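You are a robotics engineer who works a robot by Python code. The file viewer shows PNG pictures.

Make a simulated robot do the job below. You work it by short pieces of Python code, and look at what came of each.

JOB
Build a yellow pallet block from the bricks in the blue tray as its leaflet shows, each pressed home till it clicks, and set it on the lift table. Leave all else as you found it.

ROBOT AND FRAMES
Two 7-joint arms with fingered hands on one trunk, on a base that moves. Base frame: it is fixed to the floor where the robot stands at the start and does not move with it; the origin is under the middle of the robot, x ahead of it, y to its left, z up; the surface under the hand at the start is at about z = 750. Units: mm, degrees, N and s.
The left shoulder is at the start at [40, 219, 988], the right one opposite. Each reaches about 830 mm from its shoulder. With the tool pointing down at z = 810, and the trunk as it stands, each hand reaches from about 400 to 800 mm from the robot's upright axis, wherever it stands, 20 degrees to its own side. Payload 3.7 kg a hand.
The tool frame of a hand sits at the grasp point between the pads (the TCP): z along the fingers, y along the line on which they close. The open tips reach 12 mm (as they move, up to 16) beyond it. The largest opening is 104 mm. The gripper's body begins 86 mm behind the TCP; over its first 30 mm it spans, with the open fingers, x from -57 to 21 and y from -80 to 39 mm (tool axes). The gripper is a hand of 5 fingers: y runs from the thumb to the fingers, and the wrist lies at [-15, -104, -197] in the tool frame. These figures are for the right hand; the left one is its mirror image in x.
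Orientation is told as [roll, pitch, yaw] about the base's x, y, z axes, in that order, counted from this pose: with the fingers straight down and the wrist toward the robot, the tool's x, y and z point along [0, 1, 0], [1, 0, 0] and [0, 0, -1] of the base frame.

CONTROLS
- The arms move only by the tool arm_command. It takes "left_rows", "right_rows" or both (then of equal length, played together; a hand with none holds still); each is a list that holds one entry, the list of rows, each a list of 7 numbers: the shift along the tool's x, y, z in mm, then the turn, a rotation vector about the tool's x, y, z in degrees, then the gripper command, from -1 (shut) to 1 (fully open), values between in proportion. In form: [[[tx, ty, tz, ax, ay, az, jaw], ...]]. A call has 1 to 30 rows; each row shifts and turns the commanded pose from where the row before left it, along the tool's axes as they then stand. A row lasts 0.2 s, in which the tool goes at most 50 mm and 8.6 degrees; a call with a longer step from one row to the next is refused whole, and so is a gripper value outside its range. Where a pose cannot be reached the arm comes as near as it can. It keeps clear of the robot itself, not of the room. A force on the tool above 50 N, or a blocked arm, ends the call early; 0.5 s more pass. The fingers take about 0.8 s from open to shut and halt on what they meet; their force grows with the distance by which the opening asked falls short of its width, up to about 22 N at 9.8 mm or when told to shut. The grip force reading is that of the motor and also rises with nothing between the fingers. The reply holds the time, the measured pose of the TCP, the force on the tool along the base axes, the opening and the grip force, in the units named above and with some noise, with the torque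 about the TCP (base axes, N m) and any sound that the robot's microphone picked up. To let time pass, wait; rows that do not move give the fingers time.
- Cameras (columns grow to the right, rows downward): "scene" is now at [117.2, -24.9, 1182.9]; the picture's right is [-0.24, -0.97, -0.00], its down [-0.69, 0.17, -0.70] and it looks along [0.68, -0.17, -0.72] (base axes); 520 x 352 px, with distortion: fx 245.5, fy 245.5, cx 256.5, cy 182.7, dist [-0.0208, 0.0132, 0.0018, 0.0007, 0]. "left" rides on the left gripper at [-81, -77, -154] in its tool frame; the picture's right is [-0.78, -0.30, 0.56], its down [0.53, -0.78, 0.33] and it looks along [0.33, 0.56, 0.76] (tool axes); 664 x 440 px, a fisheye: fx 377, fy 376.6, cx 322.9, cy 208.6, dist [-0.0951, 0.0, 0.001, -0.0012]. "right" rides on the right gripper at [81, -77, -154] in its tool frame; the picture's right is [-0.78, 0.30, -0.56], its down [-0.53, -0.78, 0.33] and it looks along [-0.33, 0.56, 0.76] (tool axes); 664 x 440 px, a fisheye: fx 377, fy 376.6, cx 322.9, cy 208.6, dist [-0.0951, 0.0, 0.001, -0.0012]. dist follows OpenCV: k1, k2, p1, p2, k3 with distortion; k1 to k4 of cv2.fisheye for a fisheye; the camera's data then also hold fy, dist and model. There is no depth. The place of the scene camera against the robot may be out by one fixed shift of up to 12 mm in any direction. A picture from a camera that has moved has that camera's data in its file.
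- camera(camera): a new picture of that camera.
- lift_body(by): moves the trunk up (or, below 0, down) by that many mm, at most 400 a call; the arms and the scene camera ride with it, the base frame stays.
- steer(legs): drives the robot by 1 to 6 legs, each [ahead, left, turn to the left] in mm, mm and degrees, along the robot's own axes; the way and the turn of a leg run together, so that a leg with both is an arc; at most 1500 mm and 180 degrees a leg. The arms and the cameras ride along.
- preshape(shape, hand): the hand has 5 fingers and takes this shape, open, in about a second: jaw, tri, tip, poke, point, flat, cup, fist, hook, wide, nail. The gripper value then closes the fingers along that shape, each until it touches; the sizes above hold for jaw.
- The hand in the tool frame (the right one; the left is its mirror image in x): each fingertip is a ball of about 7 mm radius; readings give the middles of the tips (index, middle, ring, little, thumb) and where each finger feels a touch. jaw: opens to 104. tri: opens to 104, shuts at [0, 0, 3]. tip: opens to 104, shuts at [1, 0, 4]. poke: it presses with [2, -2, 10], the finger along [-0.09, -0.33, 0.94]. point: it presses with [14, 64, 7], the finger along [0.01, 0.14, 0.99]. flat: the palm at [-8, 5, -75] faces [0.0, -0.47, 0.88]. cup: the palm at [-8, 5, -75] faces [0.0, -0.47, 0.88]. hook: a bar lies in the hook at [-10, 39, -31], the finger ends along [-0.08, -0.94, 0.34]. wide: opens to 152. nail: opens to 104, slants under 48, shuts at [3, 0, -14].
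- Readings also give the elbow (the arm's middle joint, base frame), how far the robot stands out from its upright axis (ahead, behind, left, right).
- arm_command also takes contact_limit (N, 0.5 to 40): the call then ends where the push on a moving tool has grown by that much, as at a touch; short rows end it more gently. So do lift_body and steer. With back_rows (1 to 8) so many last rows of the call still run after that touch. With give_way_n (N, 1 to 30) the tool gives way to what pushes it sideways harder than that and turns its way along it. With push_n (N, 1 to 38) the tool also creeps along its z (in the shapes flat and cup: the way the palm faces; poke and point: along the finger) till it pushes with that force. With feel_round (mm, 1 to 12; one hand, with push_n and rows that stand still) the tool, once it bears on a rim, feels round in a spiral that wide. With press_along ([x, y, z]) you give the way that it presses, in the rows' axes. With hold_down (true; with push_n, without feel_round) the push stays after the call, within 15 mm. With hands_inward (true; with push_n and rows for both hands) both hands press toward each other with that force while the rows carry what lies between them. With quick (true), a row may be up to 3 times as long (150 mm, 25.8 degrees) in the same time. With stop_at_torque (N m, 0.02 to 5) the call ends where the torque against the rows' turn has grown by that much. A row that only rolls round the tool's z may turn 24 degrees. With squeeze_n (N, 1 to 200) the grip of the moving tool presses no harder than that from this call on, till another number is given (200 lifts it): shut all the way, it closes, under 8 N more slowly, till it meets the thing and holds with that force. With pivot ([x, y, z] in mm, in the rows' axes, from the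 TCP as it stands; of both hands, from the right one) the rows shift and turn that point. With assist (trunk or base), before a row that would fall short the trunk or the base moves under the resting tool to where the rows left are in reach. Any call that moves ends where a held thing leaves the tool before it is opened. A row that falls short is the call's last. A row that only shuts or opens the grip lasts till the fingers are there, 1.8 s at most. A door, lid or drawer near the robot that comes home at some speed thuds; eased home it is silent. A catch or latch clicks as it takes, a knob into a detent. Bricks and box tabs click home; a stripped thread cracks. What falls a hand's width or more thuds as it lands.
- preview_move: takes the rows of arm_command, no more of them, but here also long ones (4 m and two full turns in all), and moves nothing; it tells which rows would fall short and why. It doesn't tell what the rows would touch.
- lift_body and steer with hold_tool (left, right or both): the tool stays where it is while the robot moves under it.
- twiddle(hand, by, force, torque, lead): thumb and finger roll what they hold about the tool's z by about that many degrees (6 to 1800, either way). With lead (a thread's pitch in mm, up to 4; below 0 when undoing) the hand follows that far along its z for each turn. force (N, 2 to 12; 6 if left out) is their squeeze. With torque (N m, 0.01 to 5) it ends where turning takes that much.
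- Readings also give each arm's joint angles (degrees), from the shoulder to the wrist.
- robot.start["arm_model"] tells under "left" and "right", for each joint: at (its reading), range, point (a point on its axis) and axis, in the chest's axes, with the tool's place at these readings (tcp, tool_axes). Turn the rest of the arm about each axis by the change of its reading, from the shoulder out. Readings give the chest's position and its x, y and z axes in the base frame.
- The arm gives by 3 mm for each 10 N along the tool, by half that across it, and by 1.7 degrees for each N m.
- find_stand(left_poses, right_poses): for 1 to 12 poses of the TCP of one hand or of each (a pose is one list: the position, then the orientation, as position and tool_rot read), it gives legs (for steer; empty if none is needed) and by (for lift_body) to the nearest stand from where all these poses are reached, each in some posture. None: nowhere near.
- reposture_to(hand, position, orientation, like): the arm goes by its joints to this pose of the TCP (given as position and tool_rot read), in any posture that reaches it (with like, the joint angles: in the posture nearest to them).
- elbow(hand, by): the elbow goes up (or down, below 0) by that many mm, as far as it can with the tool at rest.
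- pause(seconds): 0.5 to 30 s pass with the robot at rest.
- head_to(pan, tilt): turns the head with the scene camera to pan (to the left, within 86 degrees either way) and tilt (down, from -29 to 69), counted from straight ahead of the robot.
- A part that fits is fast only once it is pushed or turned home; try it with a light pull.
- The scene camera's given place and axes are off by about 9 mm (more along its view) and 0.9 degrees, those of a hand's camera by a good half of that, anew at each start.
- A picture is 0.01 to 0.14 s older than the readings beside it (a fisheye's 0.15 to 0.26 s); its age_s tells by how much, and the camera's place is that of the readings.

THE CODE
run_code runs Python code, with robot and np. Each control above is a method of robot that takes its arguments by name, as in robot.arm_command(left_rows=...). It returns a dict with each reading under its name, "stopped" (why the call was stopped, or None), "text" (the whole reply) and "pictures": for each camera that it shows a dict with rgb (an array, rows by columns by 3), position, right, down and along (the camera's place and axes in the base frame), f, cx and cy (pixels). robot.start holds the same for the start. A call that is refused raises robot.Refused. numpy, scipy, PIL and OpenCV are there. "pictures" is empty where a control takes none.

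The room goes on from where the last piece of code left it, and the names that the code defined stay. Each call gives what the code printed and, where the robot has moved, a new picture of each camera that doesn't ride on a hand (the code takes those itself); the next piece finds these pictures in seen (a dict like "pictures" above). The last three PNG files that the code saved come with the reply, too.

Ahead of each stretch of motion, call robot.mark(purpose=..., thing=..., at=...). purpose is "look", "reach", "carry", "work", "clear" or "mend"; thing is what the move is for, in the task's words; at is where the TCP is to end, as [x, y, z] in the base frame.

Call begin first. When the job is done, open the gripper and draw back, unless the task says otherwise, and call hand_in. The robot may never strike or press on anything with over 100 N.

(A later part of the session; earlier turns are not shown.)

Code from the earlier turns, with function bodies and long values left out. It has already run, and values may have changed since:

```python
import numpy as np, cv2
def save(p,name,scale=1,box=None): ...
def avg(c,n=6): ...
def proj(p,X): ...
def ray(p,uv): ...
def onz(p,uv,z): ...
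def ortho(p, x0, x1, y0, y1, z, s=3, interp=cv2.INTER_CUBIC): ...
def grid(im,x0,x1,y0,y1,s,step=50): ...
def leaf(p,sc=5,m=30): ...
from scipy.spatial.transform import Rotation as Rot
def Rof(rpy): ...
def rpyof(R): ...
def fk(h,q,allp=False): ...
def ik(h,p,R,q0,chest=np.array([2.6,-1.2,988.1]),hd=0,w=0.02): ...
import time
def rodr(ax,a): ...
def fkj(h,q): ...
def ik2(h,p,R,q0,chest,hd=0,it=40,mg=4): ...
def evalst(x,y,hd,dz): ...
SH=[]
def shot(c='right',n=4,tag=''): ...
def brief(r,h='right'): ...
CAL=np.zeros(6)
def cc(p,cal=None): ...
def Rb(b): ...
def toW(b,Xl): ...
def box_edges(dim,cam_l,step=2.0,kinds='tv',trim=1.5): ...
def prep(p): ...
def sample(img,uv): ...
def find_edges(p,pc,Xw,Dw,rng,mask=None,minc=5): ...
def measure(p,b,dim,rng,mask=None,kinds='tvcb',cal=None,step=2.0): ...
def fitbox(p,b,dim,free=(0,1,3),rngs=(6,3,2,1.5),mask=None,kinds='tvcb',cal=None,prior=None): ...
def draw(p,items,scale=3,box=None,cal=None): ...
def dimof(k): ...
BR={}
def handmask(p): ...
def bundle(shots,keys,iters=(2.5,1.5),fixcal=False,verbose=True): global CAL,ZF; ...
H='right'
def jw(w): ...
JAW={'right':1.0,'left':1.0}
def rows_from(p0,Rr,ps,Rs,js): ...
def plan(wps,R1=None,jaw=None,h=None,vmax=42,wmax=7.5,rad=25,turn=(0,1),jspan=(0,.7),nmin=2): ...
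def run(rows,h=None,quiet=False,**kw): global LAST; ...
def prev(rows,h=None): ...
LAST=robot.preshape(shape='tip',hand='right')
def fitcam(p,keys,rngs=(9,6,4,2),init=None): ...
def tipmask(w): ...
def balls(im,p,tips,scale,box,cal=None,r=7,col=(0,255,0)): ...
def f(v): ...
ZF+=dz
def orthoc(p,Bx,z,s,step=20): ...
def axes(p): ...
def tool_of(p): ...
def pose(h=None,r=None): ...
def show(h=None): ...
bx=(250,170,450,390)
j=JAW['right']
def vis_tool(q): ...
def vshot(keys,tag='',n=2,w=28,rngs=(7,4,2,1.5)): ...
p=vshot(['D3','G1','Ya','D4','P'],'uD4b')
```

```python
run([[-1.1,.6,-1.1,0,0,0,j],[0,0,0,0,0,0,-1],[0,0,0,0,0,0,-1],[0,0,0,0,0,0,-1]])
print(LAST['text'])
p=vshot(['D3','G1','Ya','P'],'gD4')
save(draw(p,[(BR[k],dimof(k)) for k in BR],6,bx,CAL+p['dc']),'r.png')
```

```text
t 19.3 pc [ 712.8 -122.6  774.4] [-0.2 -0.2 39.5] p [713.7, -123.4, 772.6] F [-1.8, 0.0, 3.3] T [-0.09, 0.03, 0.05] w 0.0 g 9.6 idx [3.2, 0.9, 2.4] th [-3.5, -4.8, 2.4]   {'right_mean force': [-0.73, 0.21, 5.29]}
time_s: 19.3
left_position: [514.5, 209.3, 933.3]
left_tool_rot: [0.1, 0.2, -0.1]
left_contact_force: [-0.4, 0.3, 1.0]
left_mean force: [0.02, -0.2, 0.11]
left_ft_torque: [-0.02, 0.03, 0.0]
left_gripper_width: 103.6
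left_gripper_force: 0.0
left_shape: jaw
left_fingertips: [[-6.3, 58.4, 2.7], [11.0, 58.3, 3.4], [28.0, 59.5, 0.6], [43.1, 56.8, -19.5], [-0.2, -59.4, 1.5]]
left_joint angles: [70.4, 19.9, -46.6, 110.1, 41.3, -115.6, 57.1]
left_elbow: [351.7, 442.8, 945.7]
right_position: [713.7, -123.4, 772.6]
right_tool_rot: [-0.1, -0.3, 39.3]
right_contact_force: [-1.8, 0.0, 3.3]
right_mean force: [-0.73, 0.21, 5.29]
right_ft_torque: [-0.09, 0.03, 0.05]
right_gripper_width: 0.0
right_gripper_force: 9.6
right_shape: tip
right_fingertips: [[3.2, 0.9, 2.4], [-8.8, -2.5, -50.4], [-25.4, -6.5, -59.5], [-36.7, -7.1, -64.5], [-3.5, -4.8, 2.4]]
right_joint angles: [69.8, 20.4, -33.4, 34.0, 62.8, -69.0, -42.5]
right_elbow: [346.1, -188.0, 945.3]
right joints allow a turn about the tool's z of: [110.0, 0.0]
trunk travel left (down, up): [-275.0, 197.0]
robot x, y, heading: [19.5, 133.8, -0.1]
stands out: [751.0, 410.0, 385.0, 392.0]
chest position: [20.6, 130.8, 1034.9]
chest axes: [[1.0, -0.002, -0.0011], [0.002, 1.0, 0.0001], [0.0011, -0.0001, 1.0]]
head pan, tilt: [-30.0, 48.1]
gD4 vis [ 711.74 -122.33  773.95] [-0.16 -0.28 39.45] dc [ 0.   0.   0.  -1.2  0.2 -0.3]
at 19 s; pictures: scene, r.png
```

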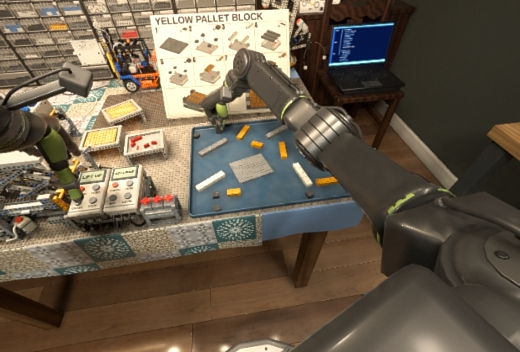

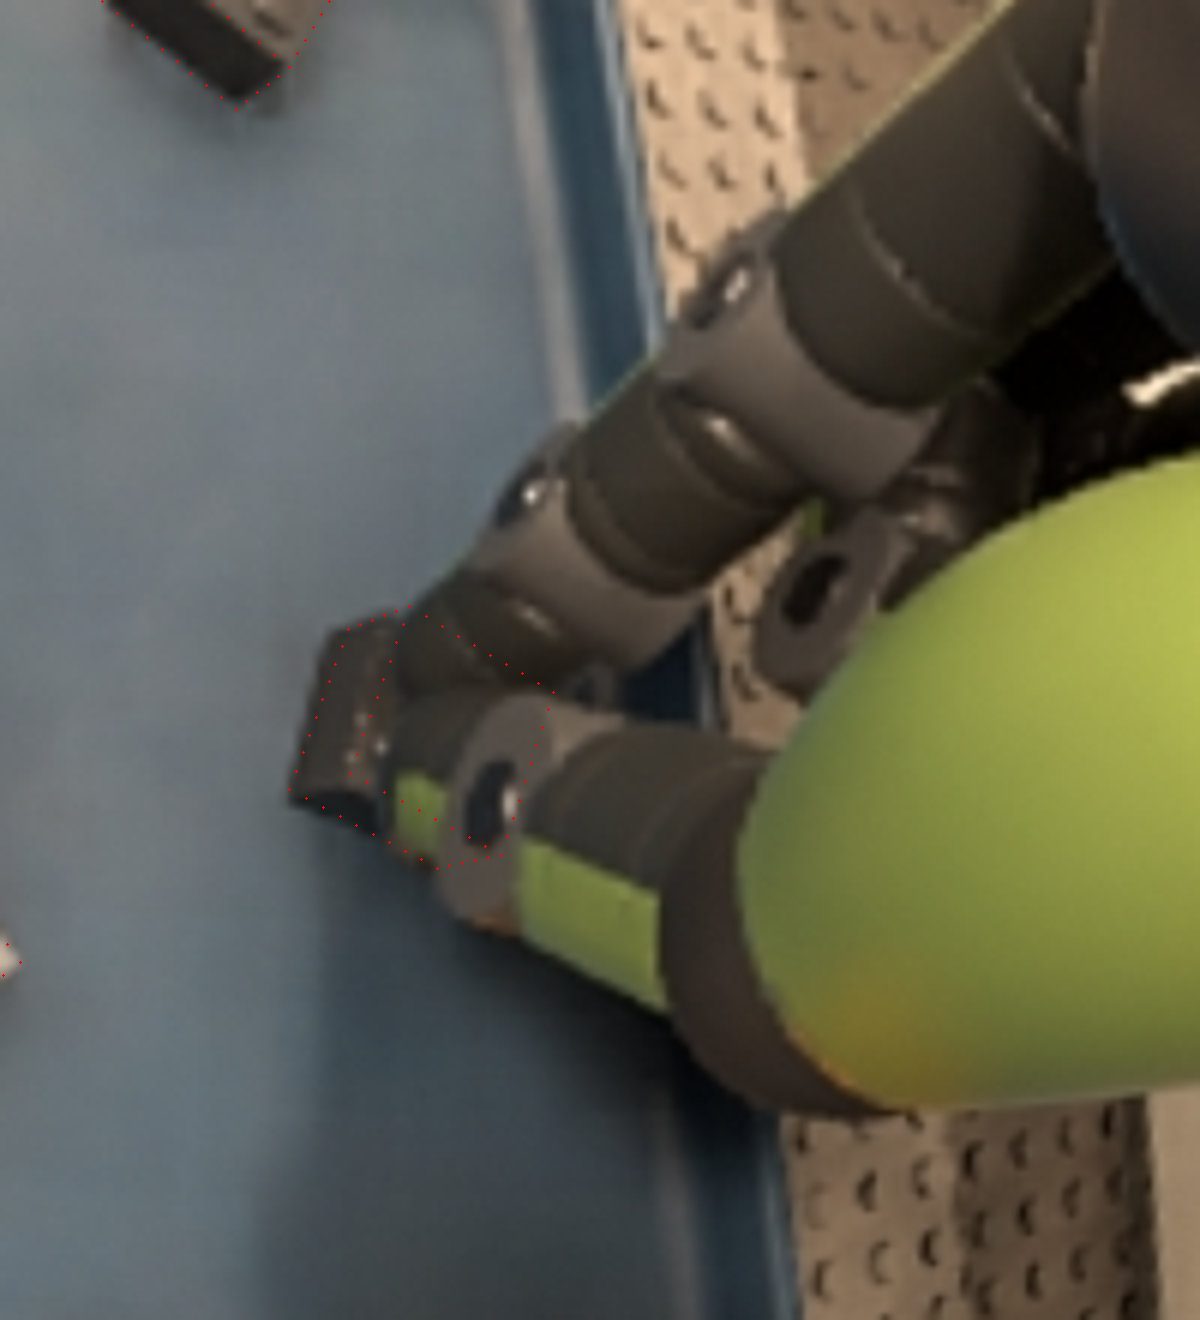

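```python
robot.mark(purpose='mend',thing='dark grey 2x2 brick',at=[712,-124,767])
j=jw(28)
run([[0,0,-6,0,0,0,-1],[0,0,0,0,0,0,j],[0,0,3,0,0,0,j],[0,0,3,0,0,0,j],[0,0,1.7,0,0,0,j],[0,0,0,0,0,0,j],[0,0,0,0,0,0,j]])
p=vshot(['D3','G1','Ya','P'],'oD4'); print(fitbox(p,BR['D4'],dimof('D4'),cal=CAL+p['dc'],rngs=(4,2,1.5)),BR['D4'])
save(draw(p,[(BR[k],dimof(k)) for k in BR],6,bx,CAL+p['dc']),'r.png')
```

```text
t 21.7 pc [ 715.  -123.9  771.6] [-0.2 -0.7 39.3] p [714.8, -124.0, 772.5] F [0.3, -1.8, 10.2] T [0.14, -0.31, -0.11] w 28.9 g 0.1 idx [0.0, 20.7, 3.6] th [0.1, -21.6, 3.2]   {'right_mean force': [1.31, -1.39, 7.48]}
oD4 vis [ 713.67 -123.96  773.19] [-0.22 -0.74 39.3 ] dc [-0.  -0.  -0.  -0.1 -0.  -2.2]
(array([ 714.67913532, -127.52577864,  755.6       ,   28.13518729]), np.float64(0.48475029153467797), 7) [ 712.8624984  -127.71031013  755.6          39.41169569]
at 22 s; pictures: scene, r.png
```

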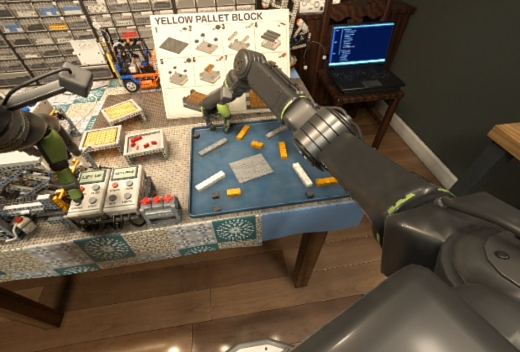

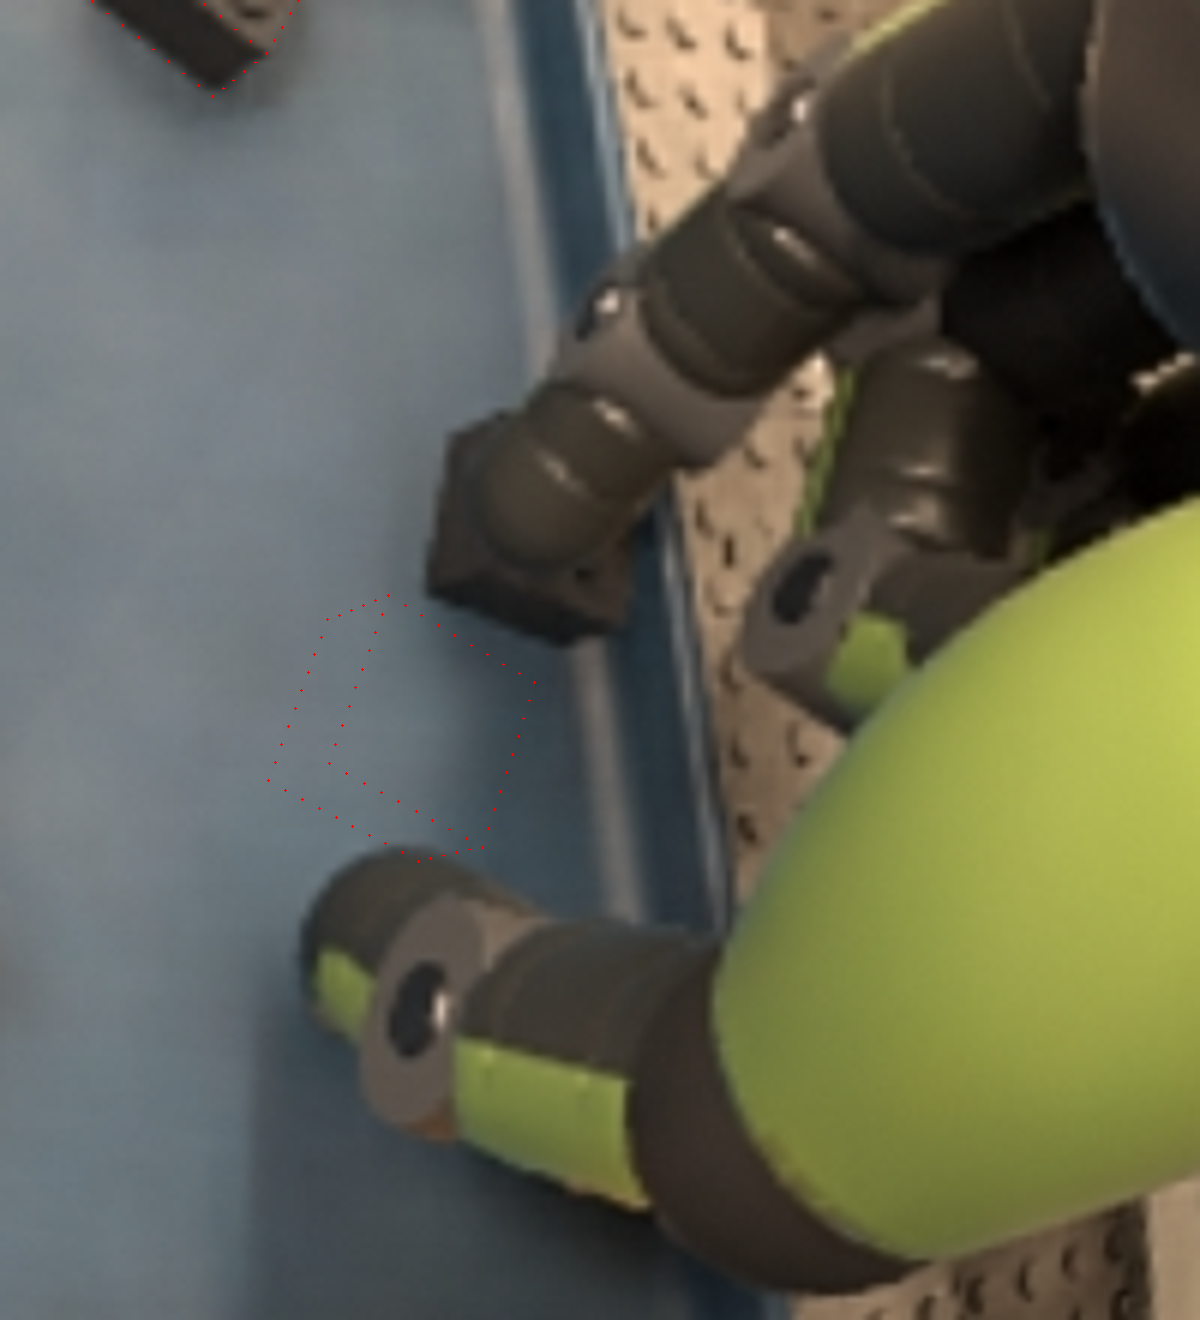

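```python
def enh(im,g=.6,lo=10,hi=150): return (np.clip((im.astype(float)-lo)/(hi-lo),0,1)**g*255).astype(np.uint8)
q=shot(n=12,tag='x'); SH.pop(); q['dc']=p['dc']
b2=(300,215,380,295)
X=onz(cc(q,CAL+p['dc']),np.array([250+428/6-.5,170+592/6-.5]),ZF); print(X)
a=enh(draw(q,[],10,b2)); c=enh(draw(SH[-3],[],10,(290,250,370,330)))
save(np.concatenate([a,c],1),'r.png')
```

```text
[ 725.04969653 -118.25691468  755.6       ]
at 26 s; pictures: r.png
```

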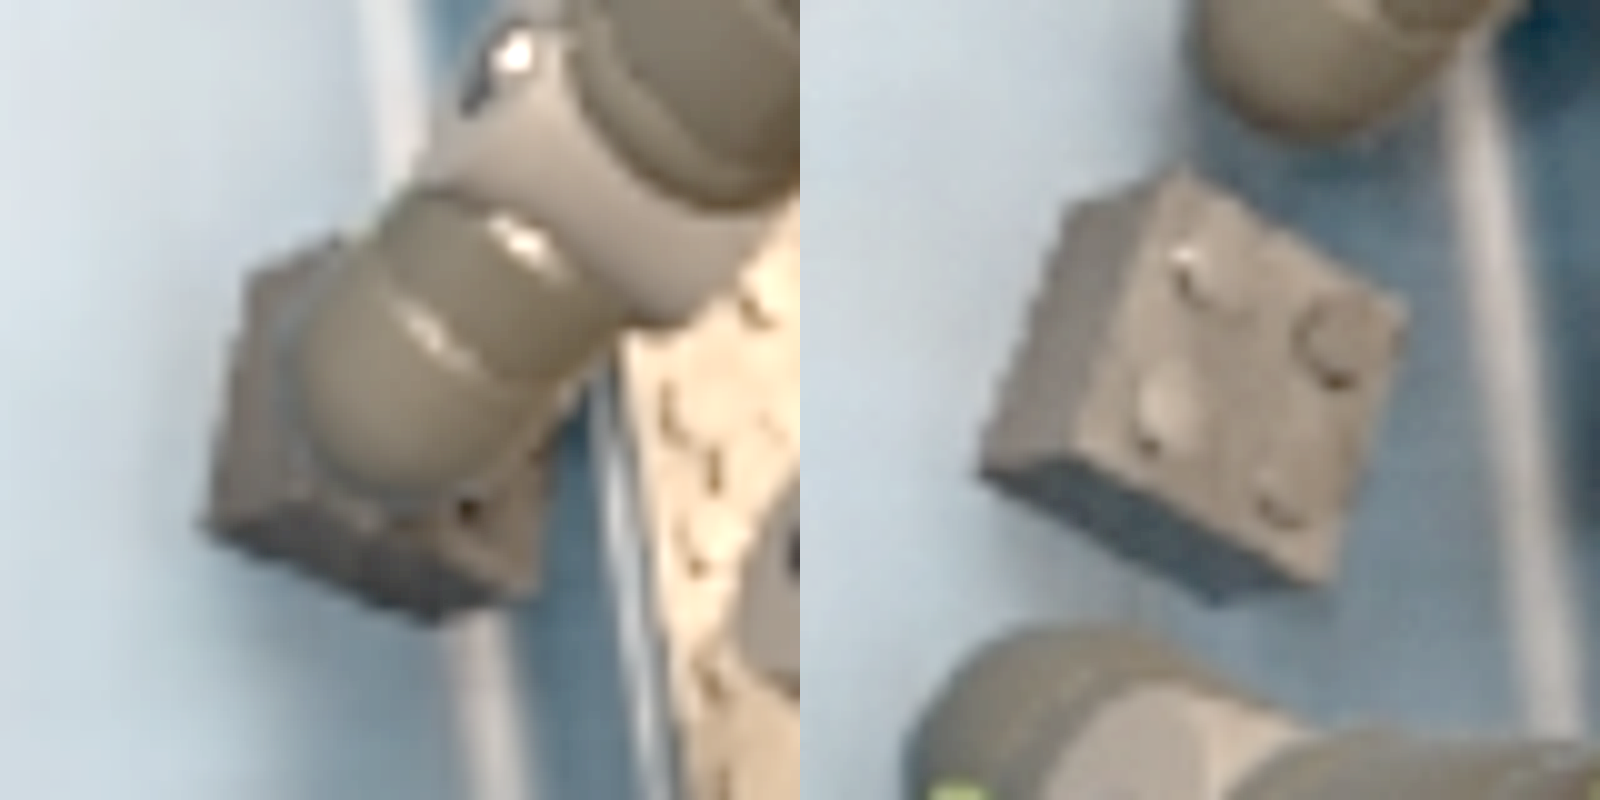

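```python
run([[0,-3,-3.5,0,0,0,j],[1,-6,0,0,0,0,j],[1,-4,0,0,0,0,j],[0,0,0,0,0,0,j],[0,0,-7,0,0,0,j],[0,4,-8,0,0,0,j],[0,12,-2,0,0,0,j],[0,0,0,0,0,0,j],[0,0,0,0,0,0,j]])
p=vshot(['D3','G1','Ya','P'],'oD4b')
save(draw(p,[(BR[k],dimof(k)) for k in BR],6,bx,CAL+p['dc']),'r.png')
```

```text
t 31.1 pc [ 715.2 -122.6  787.5] [-0.1 -0.2 39.4] p [715.2, -120.8, 787.0] F [-0.9, -0.8, -0.1] T [0.0, -0.01, 0.01] w 28.7 g 0.0 idx [-0.2, 20.8, 3.4] th [0.1, -21.6, 3.2]   {'right_mean force': [-0.04, -0.19, 0.07]}
oD4b vis [ 713.39 -120.84  787.56] [-0.09 -0.14 39.4 ] dc [-0.  -0.  -0.  -1.9 -1.2 -1.1]
at 31 s; pictures: scene, r.png
```

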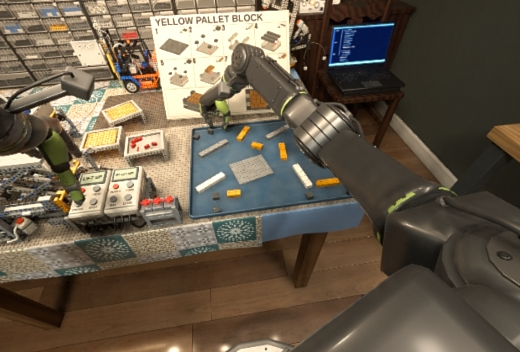

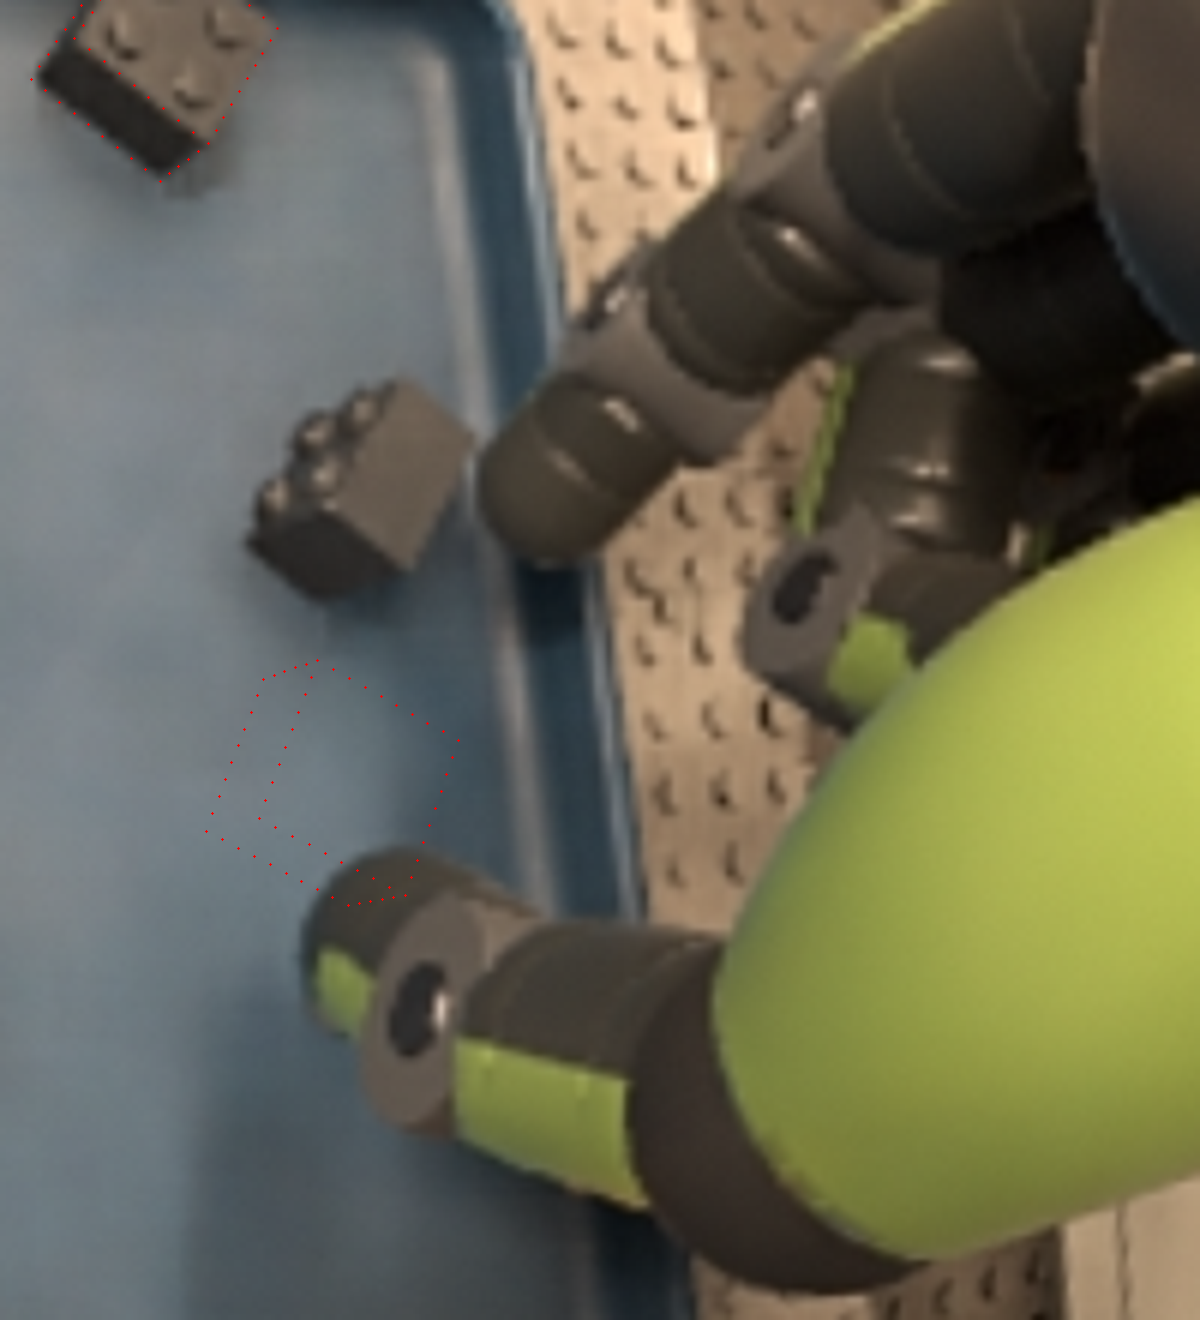

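```python
q=shot(n=8,tag='x'); SH.pop(); q['dc']=p['dc']; pc=cc(q,CAL+p['dc'])
U=np.array([[400,380],[475,435],[412,572],[335,512]])/6+np.array([250,170])-.5
X=onz(pc,U,ZF+15.8); print(X.round(1),np.linalg.norm(np.diff(np.r_[X,X[:1]],axis=0),axis=1))
c=X.mean(0); d=(X[0]+X[1]-X[2]-X[3]); a=np.degrees(np.arctan2(d[1],d[0]))
SD=(15.8,9.6,15.8)
bs,e,n=fitbox(q,(c[0],c[1],ZF,a),SD,cal=CAL+p['dc'],rngs=(2,1.5,1.2)); print(bs,e,n)
save(enh(draw(q,[(bs,SD)],12,(275,215,355,290),CAL+p['dc'])),'r.png')
save(orthoc(q,(680,790,-170,-40),ZF,7),'l.png')
```

```text
[[ 730.3  -96.9  771.4]
 [ 735.5 -104.2  771.4]
 [ 722.7 -112.9  771.4]
 [ 717.9 -105.4  771.4]] [ 8.90399815 15.5130002   8.93697272 14.9906642 ]
[ 726.67143223 -104.52972814  755.6          32.00681905] 0.24226801325260594 39
at 31 s; pictures: r.png, l.png
```

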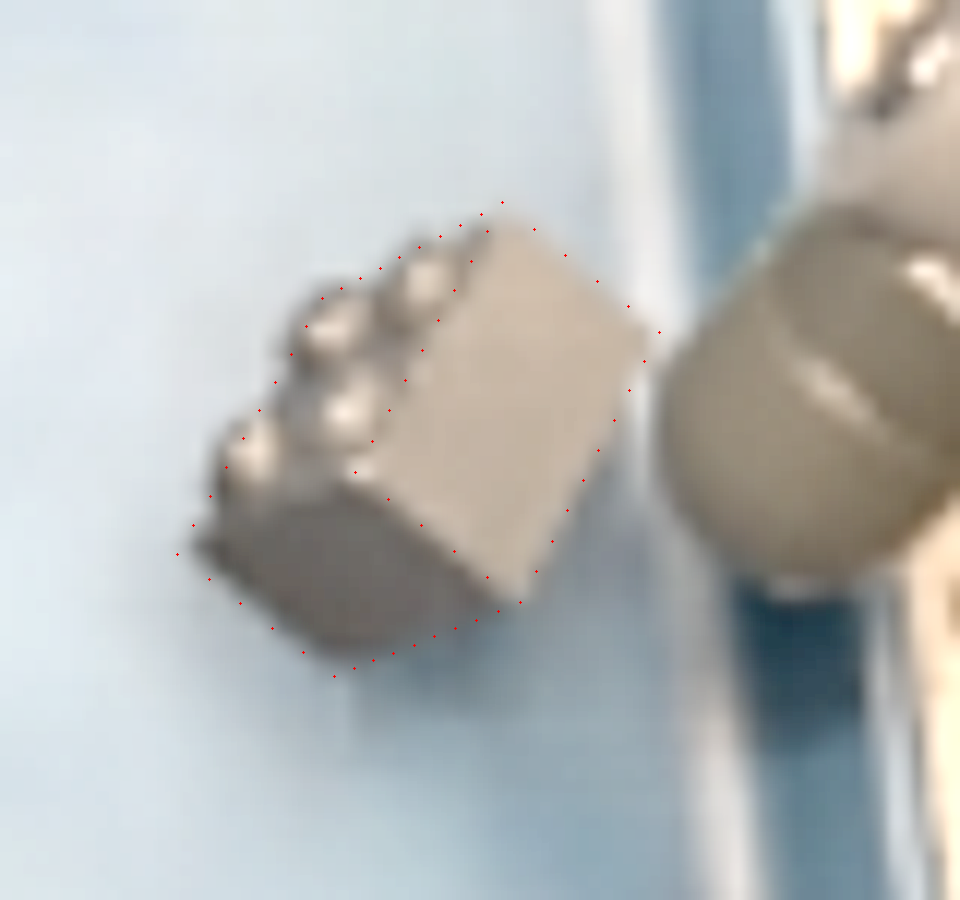

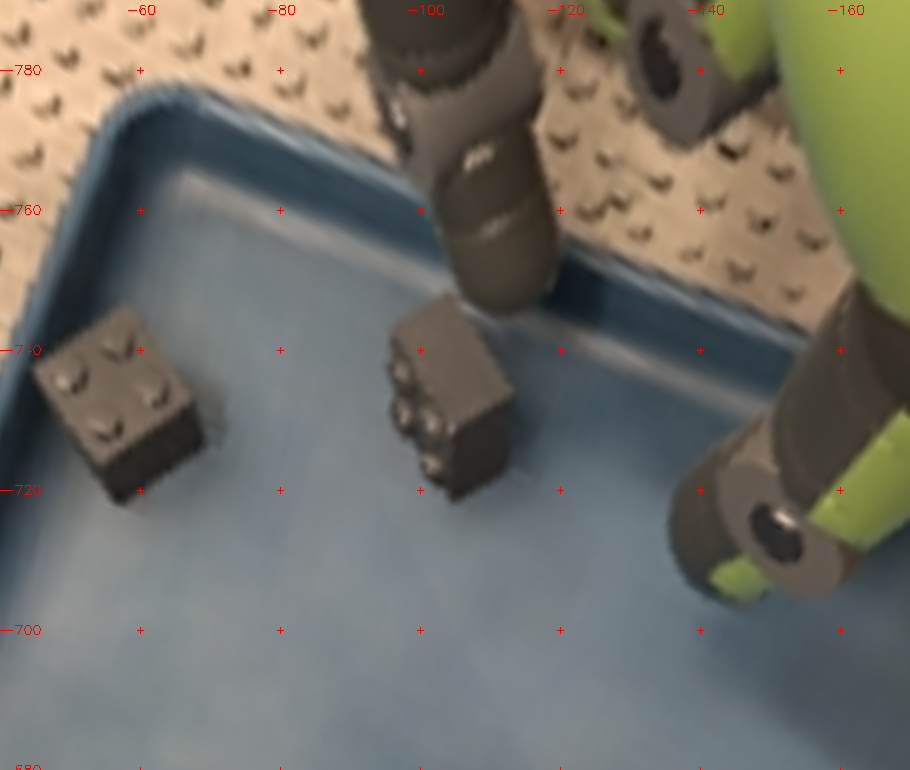

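```python
MNT=np.array([85.4,-75.5,-154.2])
CMD=[None,None]
def anchor(q):
    t,R=vis_tool(q)
    if CMD[0] is not None: print('  vis-cmd',(t-CMD[0]).round(2),np.degrees(Rot.from_matrix(R@CMD[1].T).as_rotvec()).round(2))
    CMD[0],CMD[1]=t.copy(),R.copy()
def pose(h=None,r=None):
    h=h or H
    if h!='right': return np.array(LAST[h+'_position'],float),Rof(LAST[h+'_tool_rot'])
    return CMD[0].copy(),CMD[1].copy()
CH=[]
def run(rows,h=None,quiet=False,**kw):
    global LAST
    h=h or H
    LAST=robot.arm_command(**{h+'_rows':[rows]},**kw); JAW[h]=rows[-1][6]
    if h=='right':
        for r in rows:
            CMD[0]=CMD[0]+CMD[1]@np.array(r[:3],float); CMD[1]=CMD[1]@Rot.from_rotvec(np.radians(r[3:6])).as_matrix()
    if not quiet: show(h)
    return LAST
def still(n=2,j=None): return [[0,0,0,0,0,0,JAW[H] if j is None else j] for i in range(n)]
def fin(rows,n=2): return rows+still(n,rows[-1][6])
def show(h=None):
    h=h or H; r=LAST
    known=('time_s','left_','right_','trunk travel','stands','chest','head pan','robot x','right joints allow','left joints allow')
    extra=[l for l in r['text'].split('\n') if not l.startswith(known)]
    ex2={k[len(h)+1:]:v for k,v in r.items() if k.startswith(h+'_') and k[len(h)+1:] not in ('position','tool_rot','contact_force','ft_torque','gripper_width','gripper_force','shape','fingertips','joint angles','elbow')}
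    print('t',r['time_s'],'p',r[h+'_position'],r[h+'_tool_rot'],'F',r[h+'_contact_force'],'T',r[h+'_ft_torque'],'w',r[h+'_gripper_width'],'g',r[h+'_gripper_force'],'idx',r[h+'_fingertips'][0],'th',r[h+'_fingertips'][4],'STOP:%s'%r['stopped'] if r['stopped'] else '',extra or '',ex2 or '')
anchor(p); print(CMD[0])
def RR(yaw,roll=0,pitch=0): return Rof([roll,pitch,yaw])
Rp=RR(32.5,-45); print(Rp.round(2))
PZ=3.5
pinch=np.array([bs[0],bs[1],ZF+9.8])
tgt=pinch-Rp@np.array([0,0,PZ])
rows=fin(plan([tgt+np.array([0,0,22])],Rp,jw(26),vmax=20)); prev(rows); print(len(rows))
```

```text
[ 714.74130717 -125.16018297  787.56221921]
[[-0.38  0.84  0.38]
 [ 0.6   0.54 -0.6 ]
 [-0.71  0.   -0.71]]
preview: every row is in reach
right fingertips at the last pose, as now bent (base frame): [[745.0, -89.0, 786.0], [708.0, -78.0, 829.0], [708.0, -84.0, 846.0], [709.0, -88.0, 858.0], [708.0, -112.0, 787.0]]
10
at 31 s; pictures: scene
```

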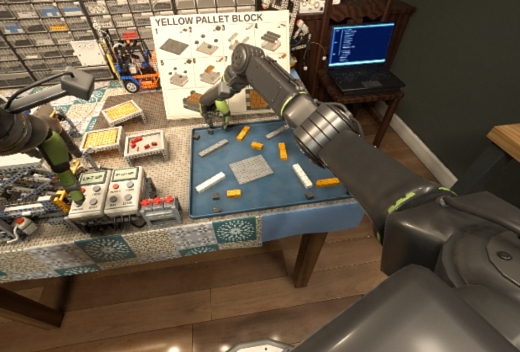

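```python
robot.mark(purpose='mend',thing='tipped dark grey 2x2 brick',at=[round(x) for x in tgt])
run(rows)
BR['D4']=bs.copy(); DIMS={'D4':SD}
_dimof=dimof
def dimof(k): return DIMS.get(k) or _dimof(k)
p=vshot(['D3','G1','Ya','D4','P','yb'],'tilt',w=26); anchor(p)
save(draw(p,[(BR[k],dimof(k)) for k in BR],2.4,None,CAL+p['dc']),'r.png')
```

```text
t 33.2 p [725.1, -97.7, 789.8] [-44.7, 0.0, 32.7] F [0.5, -0.2, 0.1] T [-0.01, 0.04, -0.01] w 26.9 g 0.1 idx [-0.4, 19.9, 3.7] th [-0.2, -20.6, 3.5]   {'mean force': [0.14, -0.25, -0.28]}
tilt vis [ 724.29 -102.26  791.03] [-44.76   0.11  32.52] dc [-0.3  0.1 -0.  -2.8 -0.3  1.3]
  vis-cmd [-1.05  0.18  1.16] [0.14 0.22 0.02]
at 33 s; pictures: scene, r.png
```

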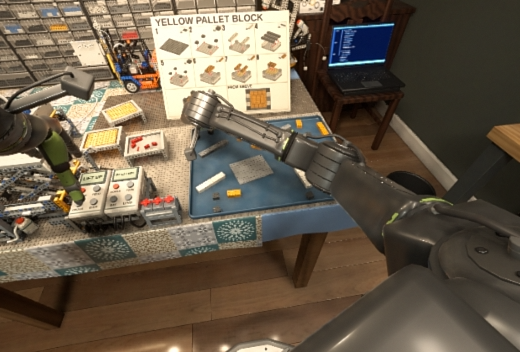

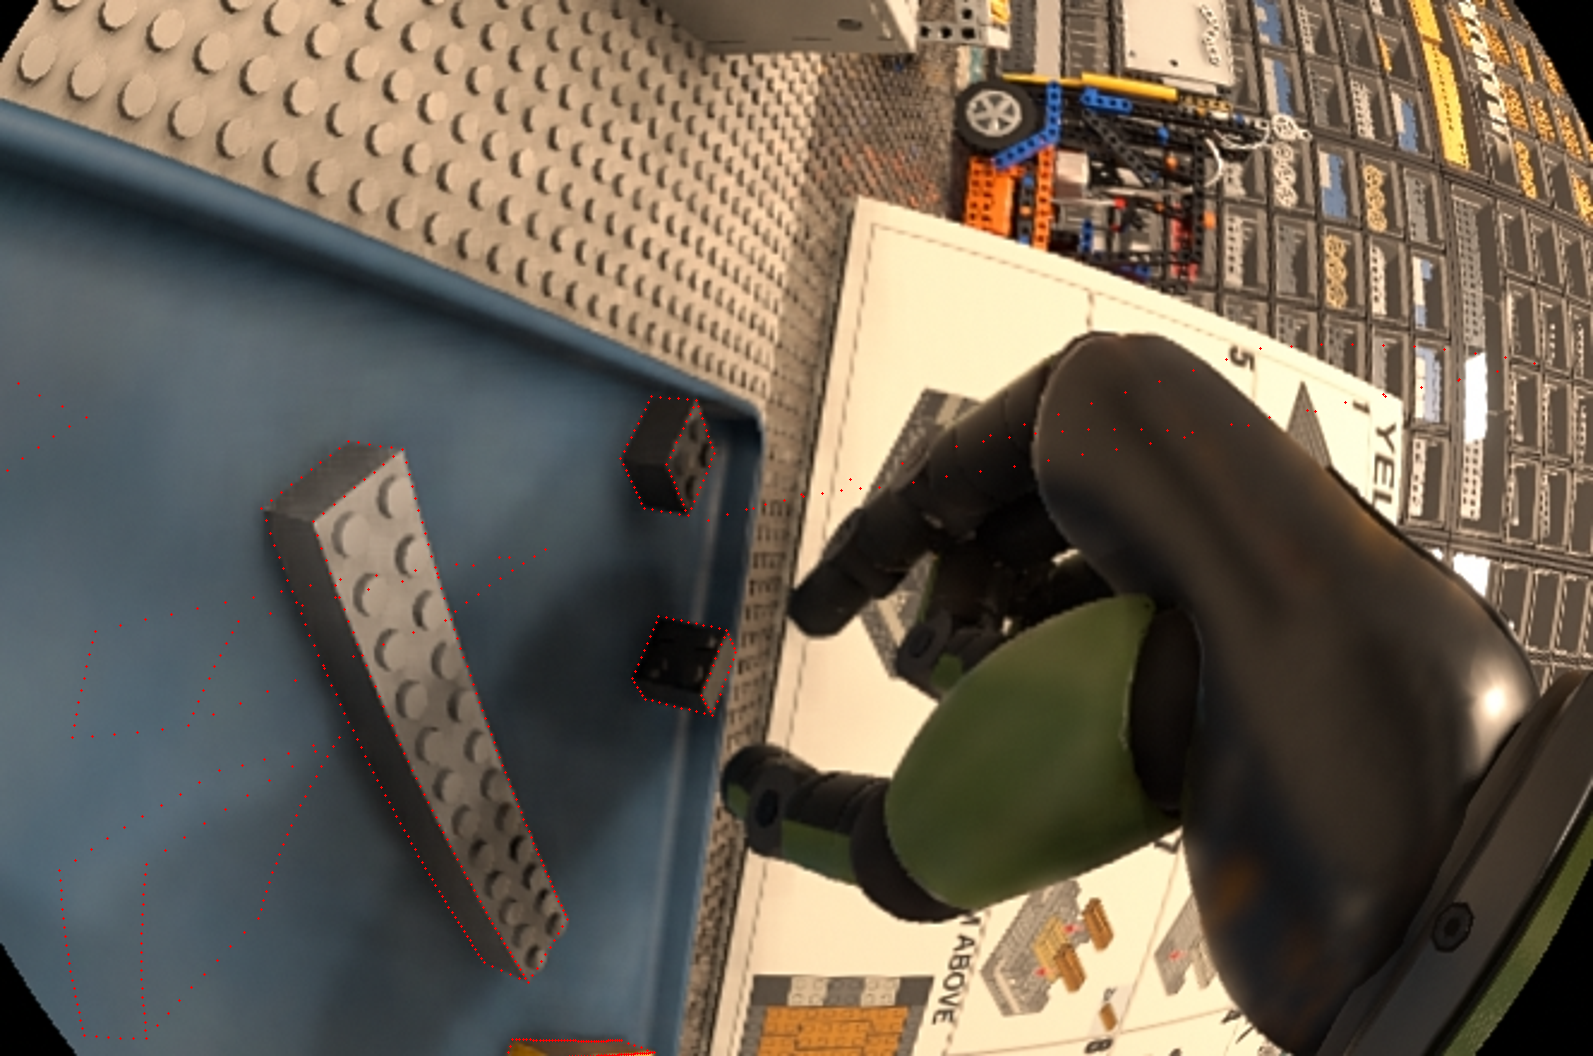

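```python
_proj=proj
def proj(p,X):
    uv=_proj(p,X)
    if p['model']=='fisheye':
        d=np.asarray(X,float)-p['position']; bad=(d@p['along'])<0.25*np.linalg.norm(d,axis=-1)
        uv=np.where(bad[...,None],uv*0-3000+1e-3*_proj(p,X),uv)
    return uv
run(fin(plan([tgt],Rp,vmax=10),1))
run(still(3,-1),squeeze_n=4)
p=vshot(['D3','G1'],'gt',w=16)
bx=(250,190,430,370)
save(enh(draw(p,[(BR[k],dimof(k)) for k in ('D3','D4')],6,bx,CAL+p['dc'])),'r.png')
```

```text
t 34.1 p [724.9, -100.0, 765.8] [-44.9, -0.1, 32.7] F [-0.5, 0.7, 0.1] T [-0.03, 0.01, 0.0] w 27.1 g 0.1 idx [-0.4, 19.9, 3.7] th [-0.2, -20.6, 3.5]   
t 35.8 p [724.9, -99.8, 766.3] [-44.9, -0.2, 32.7] F [0.2, 0.5, 0.5] T [-0.02, -0.03, 0.0] w 0.1 g 4.1 idx [0.7, 7.2, 4.8] th [-1.2, -12.6, 4.4]   {'mean force': [0.03, 0.29, 0.52], 'touch': [[1.0, 5.5, 4.8], None, None, None, [-1.2, -10.1, 4.1]]}
gt vis [ 729.96 -105.19  767.87] [-45.16  -0.16  32.45] dc [-0.3  0.  -0.  -1.3 -0.2  5.5]
at 36 s; pictures: scene, r.png
```

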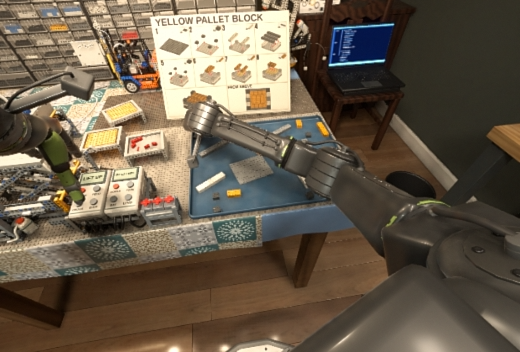

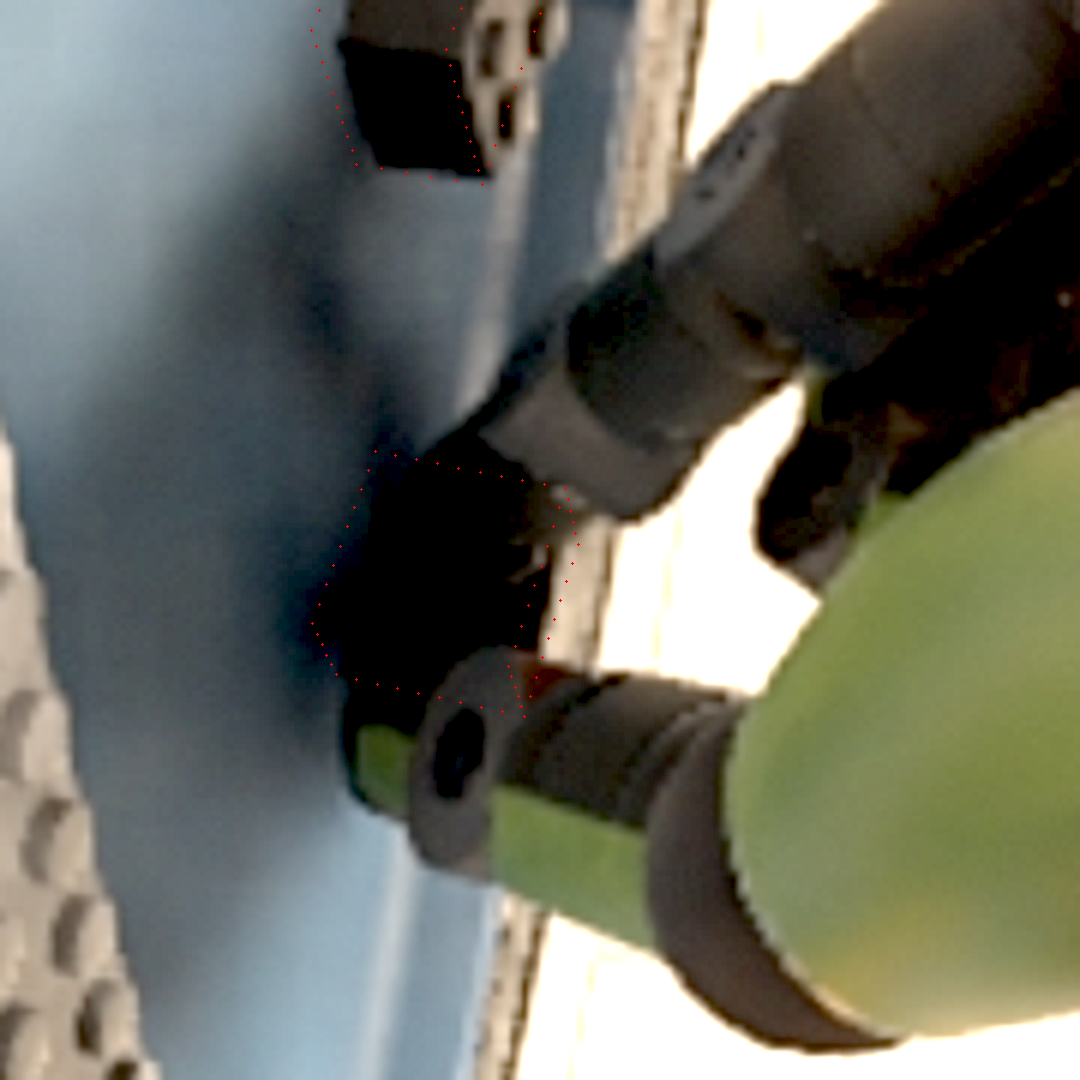

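```python
print(LAST['text'])
q=shot(n=16,tag='x'); SH.pop()
save(enh(draw(q,[],10,(290,240,390,340)),.5,0,70),'r.png')
```

```text
time_s: 35.8
left_position: [514.6, 208.3, 931.6]
left_tool_rot: [0.1, 0.3, -0.1]
left_contact_force: [0.0, -0.1, -0.3]
left_mean force: [0.06, 0.0, -0.17]
left_ft_torque: [-0.03, -0.01, 0.02]
left_gripper_width: 103.6
left_gripper_force: 0.0
left_shape: jaw
left_fingertips: [[-6.3, 58.4, 2.7], [11.0, 58.3, 3.4], [28.0, 59.5, 0.6], [43.1, 56.8, -19.5], [-0.2, -59.4, 1.5]]
left_joint angles: [69.9, 20.1, -46.8, 110.4, 41.0, -115.3, 57.3]
left_elbow: [351.2, 446.9, 949.9]
right_position: [724.9, -99.8, 766.3]
right_tool_rot: [-44.9, -0.2, 32.7]
right_contact_force: [0.2, 0.5, 0.5]
right_mean force: [0.03, 0.29, 0.52]
right_ft_torque: [-0.02, -0.03, 0.0]
right_gripper_width: 0.1
right_gripper_force: 4.1
right_shape: tip
right_fingertips: [[0.7, 7.2, 4.8], [-9.0, -4.2, -51.6], [-25.0, -7.5, -59.0], [-35.5, -8.1, -64.9], [-1.2, -12.6, 4.4]]
right_touch: [[1.0, 5.5, 4.8], -, -, -, [-1.2, -10.1, 4.1]]
right_joint angles: [57.1, 23.2, -53.3, 70.4, 11.7, -60.1, -5.1]
right_elbow: [317.9, -198.3, 886.4]
right joints allow a turn about the tool's z of: [90.0, -60.0]
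trunk travel left (down, up): [-275.0, 197.0]
robot x, y, heading: [19.6, 133.8, -0.1]
stands out: [738.0, 408.0, 387.0, 409.0]
chest position: [22.5, 131.5, 1037.9]
chest axes: [[1.0, -0.0019, -0.0024], [0.0019, 1.0, 0.0003], [0.0024, -0.0003, 1.0]]
head pan, tilt: [-30.0, 48.1]
at 36 s; pictures: r.png
```

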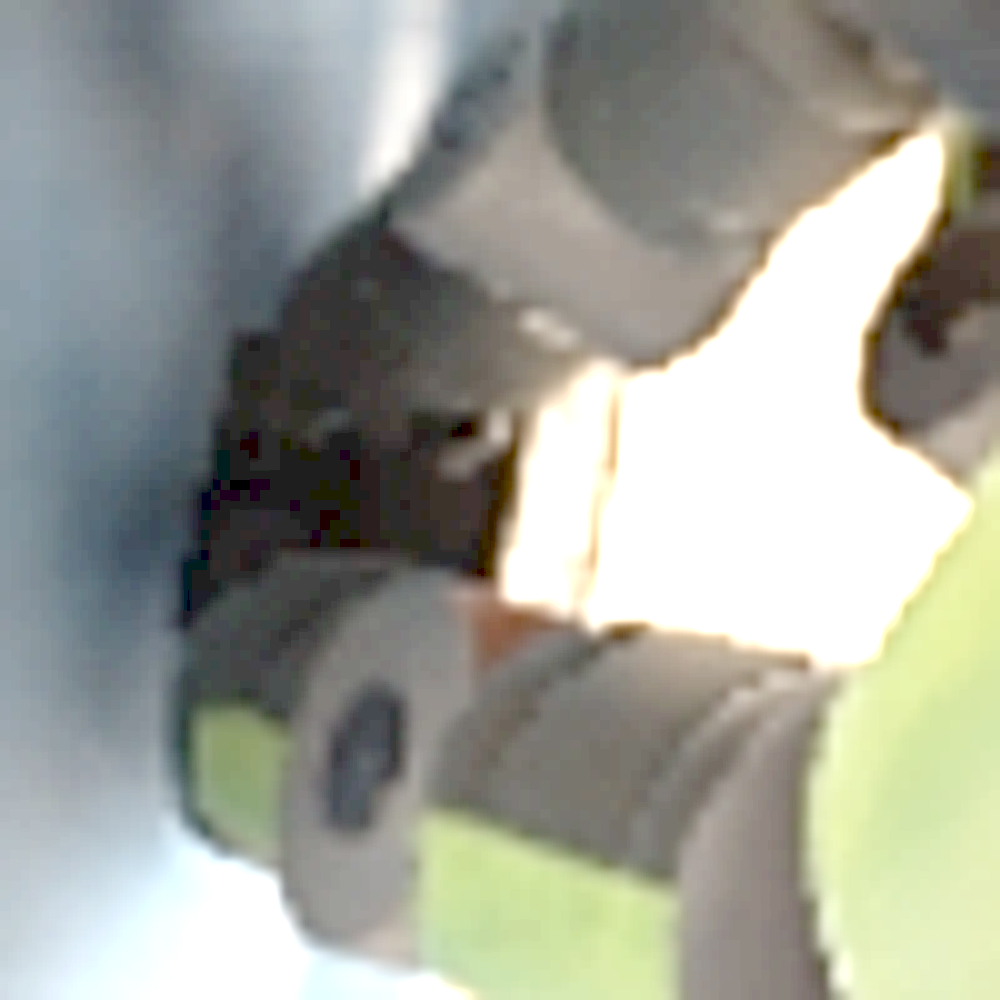

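```python
run(still(3,jw(11)))
q=shot(n=12,tag='x'); SH.pop()
save(enh(draw(q,[],8,(290,240,390,340)),.5,0,70),'r.png')
```

```text
t 37.7 p [726.1, -98.7, 765.9] [-45.0, -0.2, 32.7] F [-0.1, 0.1, -0.1] T [0.04, 0.01, -0.01] w 10.6 g 1.8 idx [1.1, 9.8, 3.4] th [0.4, -11.3, 2.3]   {'mean force': [0.13, 0.12, 0.24], 'touch': [[1.3, 7.7, 3.4], None, None, None, [-0.1, -8.3, 3.2]]}
at 38 s; pictures: scene, r.png
```

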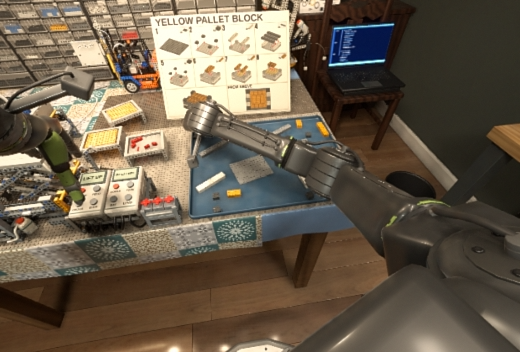

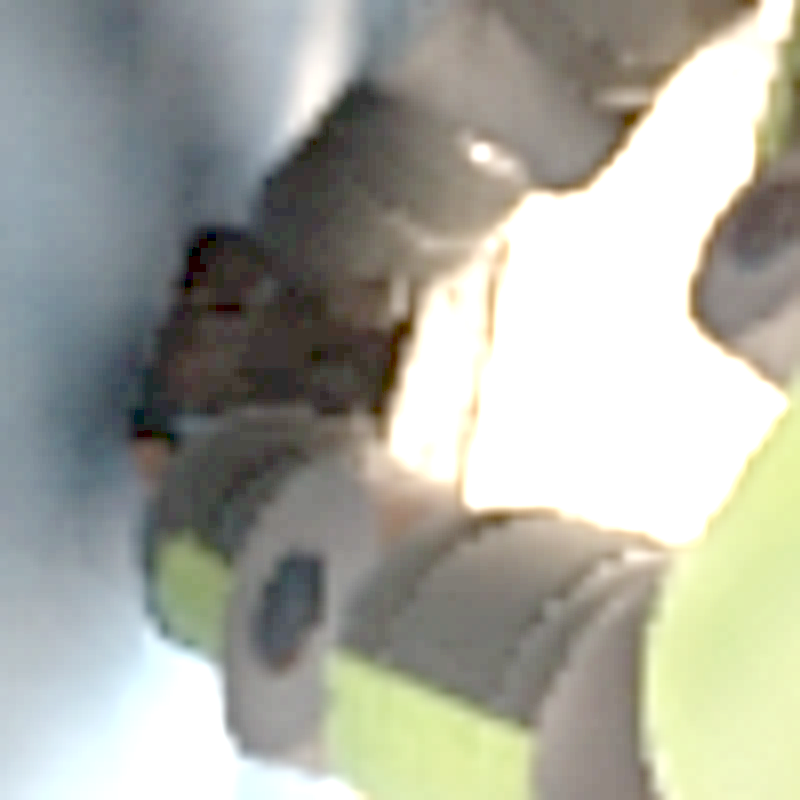

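```python
Rq=RR(-6,35); spot=np.array([440,-110,ZF+8.0])
tq=spot-Rq@np.array([0,0,PZ])
robot.mark(purpose='mend',thing='tipped dark grey 2x2 brick',at=[round(x) for x in tq])
c0=CMD[0].copy()
rows=fin(plan([c0+[-8,0,55],tq+[20,0,65],tq+[0,0,12]],Rq,turn=(.12,.9))); prev(rows); print(len(rows))
run(rows)
p=vshot(['P','ya','W1','D2','D1'],'rot',w=12); anchor(p)
save(draw(p,[(BR[k],dimof(k)) for k in BR],2.4,None,CAL+p['dc']),'r.png')
save(enh(draw(p,[],8,(290,240,390,340)),.6,0,140),'l.png')
```

```text
preview: every row is in reach
right fingertips at the last pose, as now bent (base frame): [[451.0, -107.0, 774.0], [434.0, -144.0, 814.0], [428.0, -162.0, 811.0], [427.0, -174.0, 809.0], [430.0, -106.0, 774.0]]
20
t 41.9 p [441.0, -108.1, 776.6] [35.0, -0.1, -6.0] F [0.2, 0.5, 0.4] T [0.02, 0.02, 0.0] w 5.7 g 0.2 idx [1.2, 10.9, 4.1] th [1.0, -10.6, 3.2]   {'mean force': [-0.04, -0.19, -0.39], 'touch': [[0.7, 7.1, 4.3], None, None, None, [0.3, -8.1, 3.6]]}
rot vis [ 439.58 -112.13  776.91] [34.81 -0.13 -5.96] dc [ 0.1  0.1 -0.1  0.5 -3.  -1.2]
  vis-cmd [-0.21 -0.13 -1.55] [-0.2  -0.11  0.04]
at 42 s; pictures: scene, r.png, l.png
```

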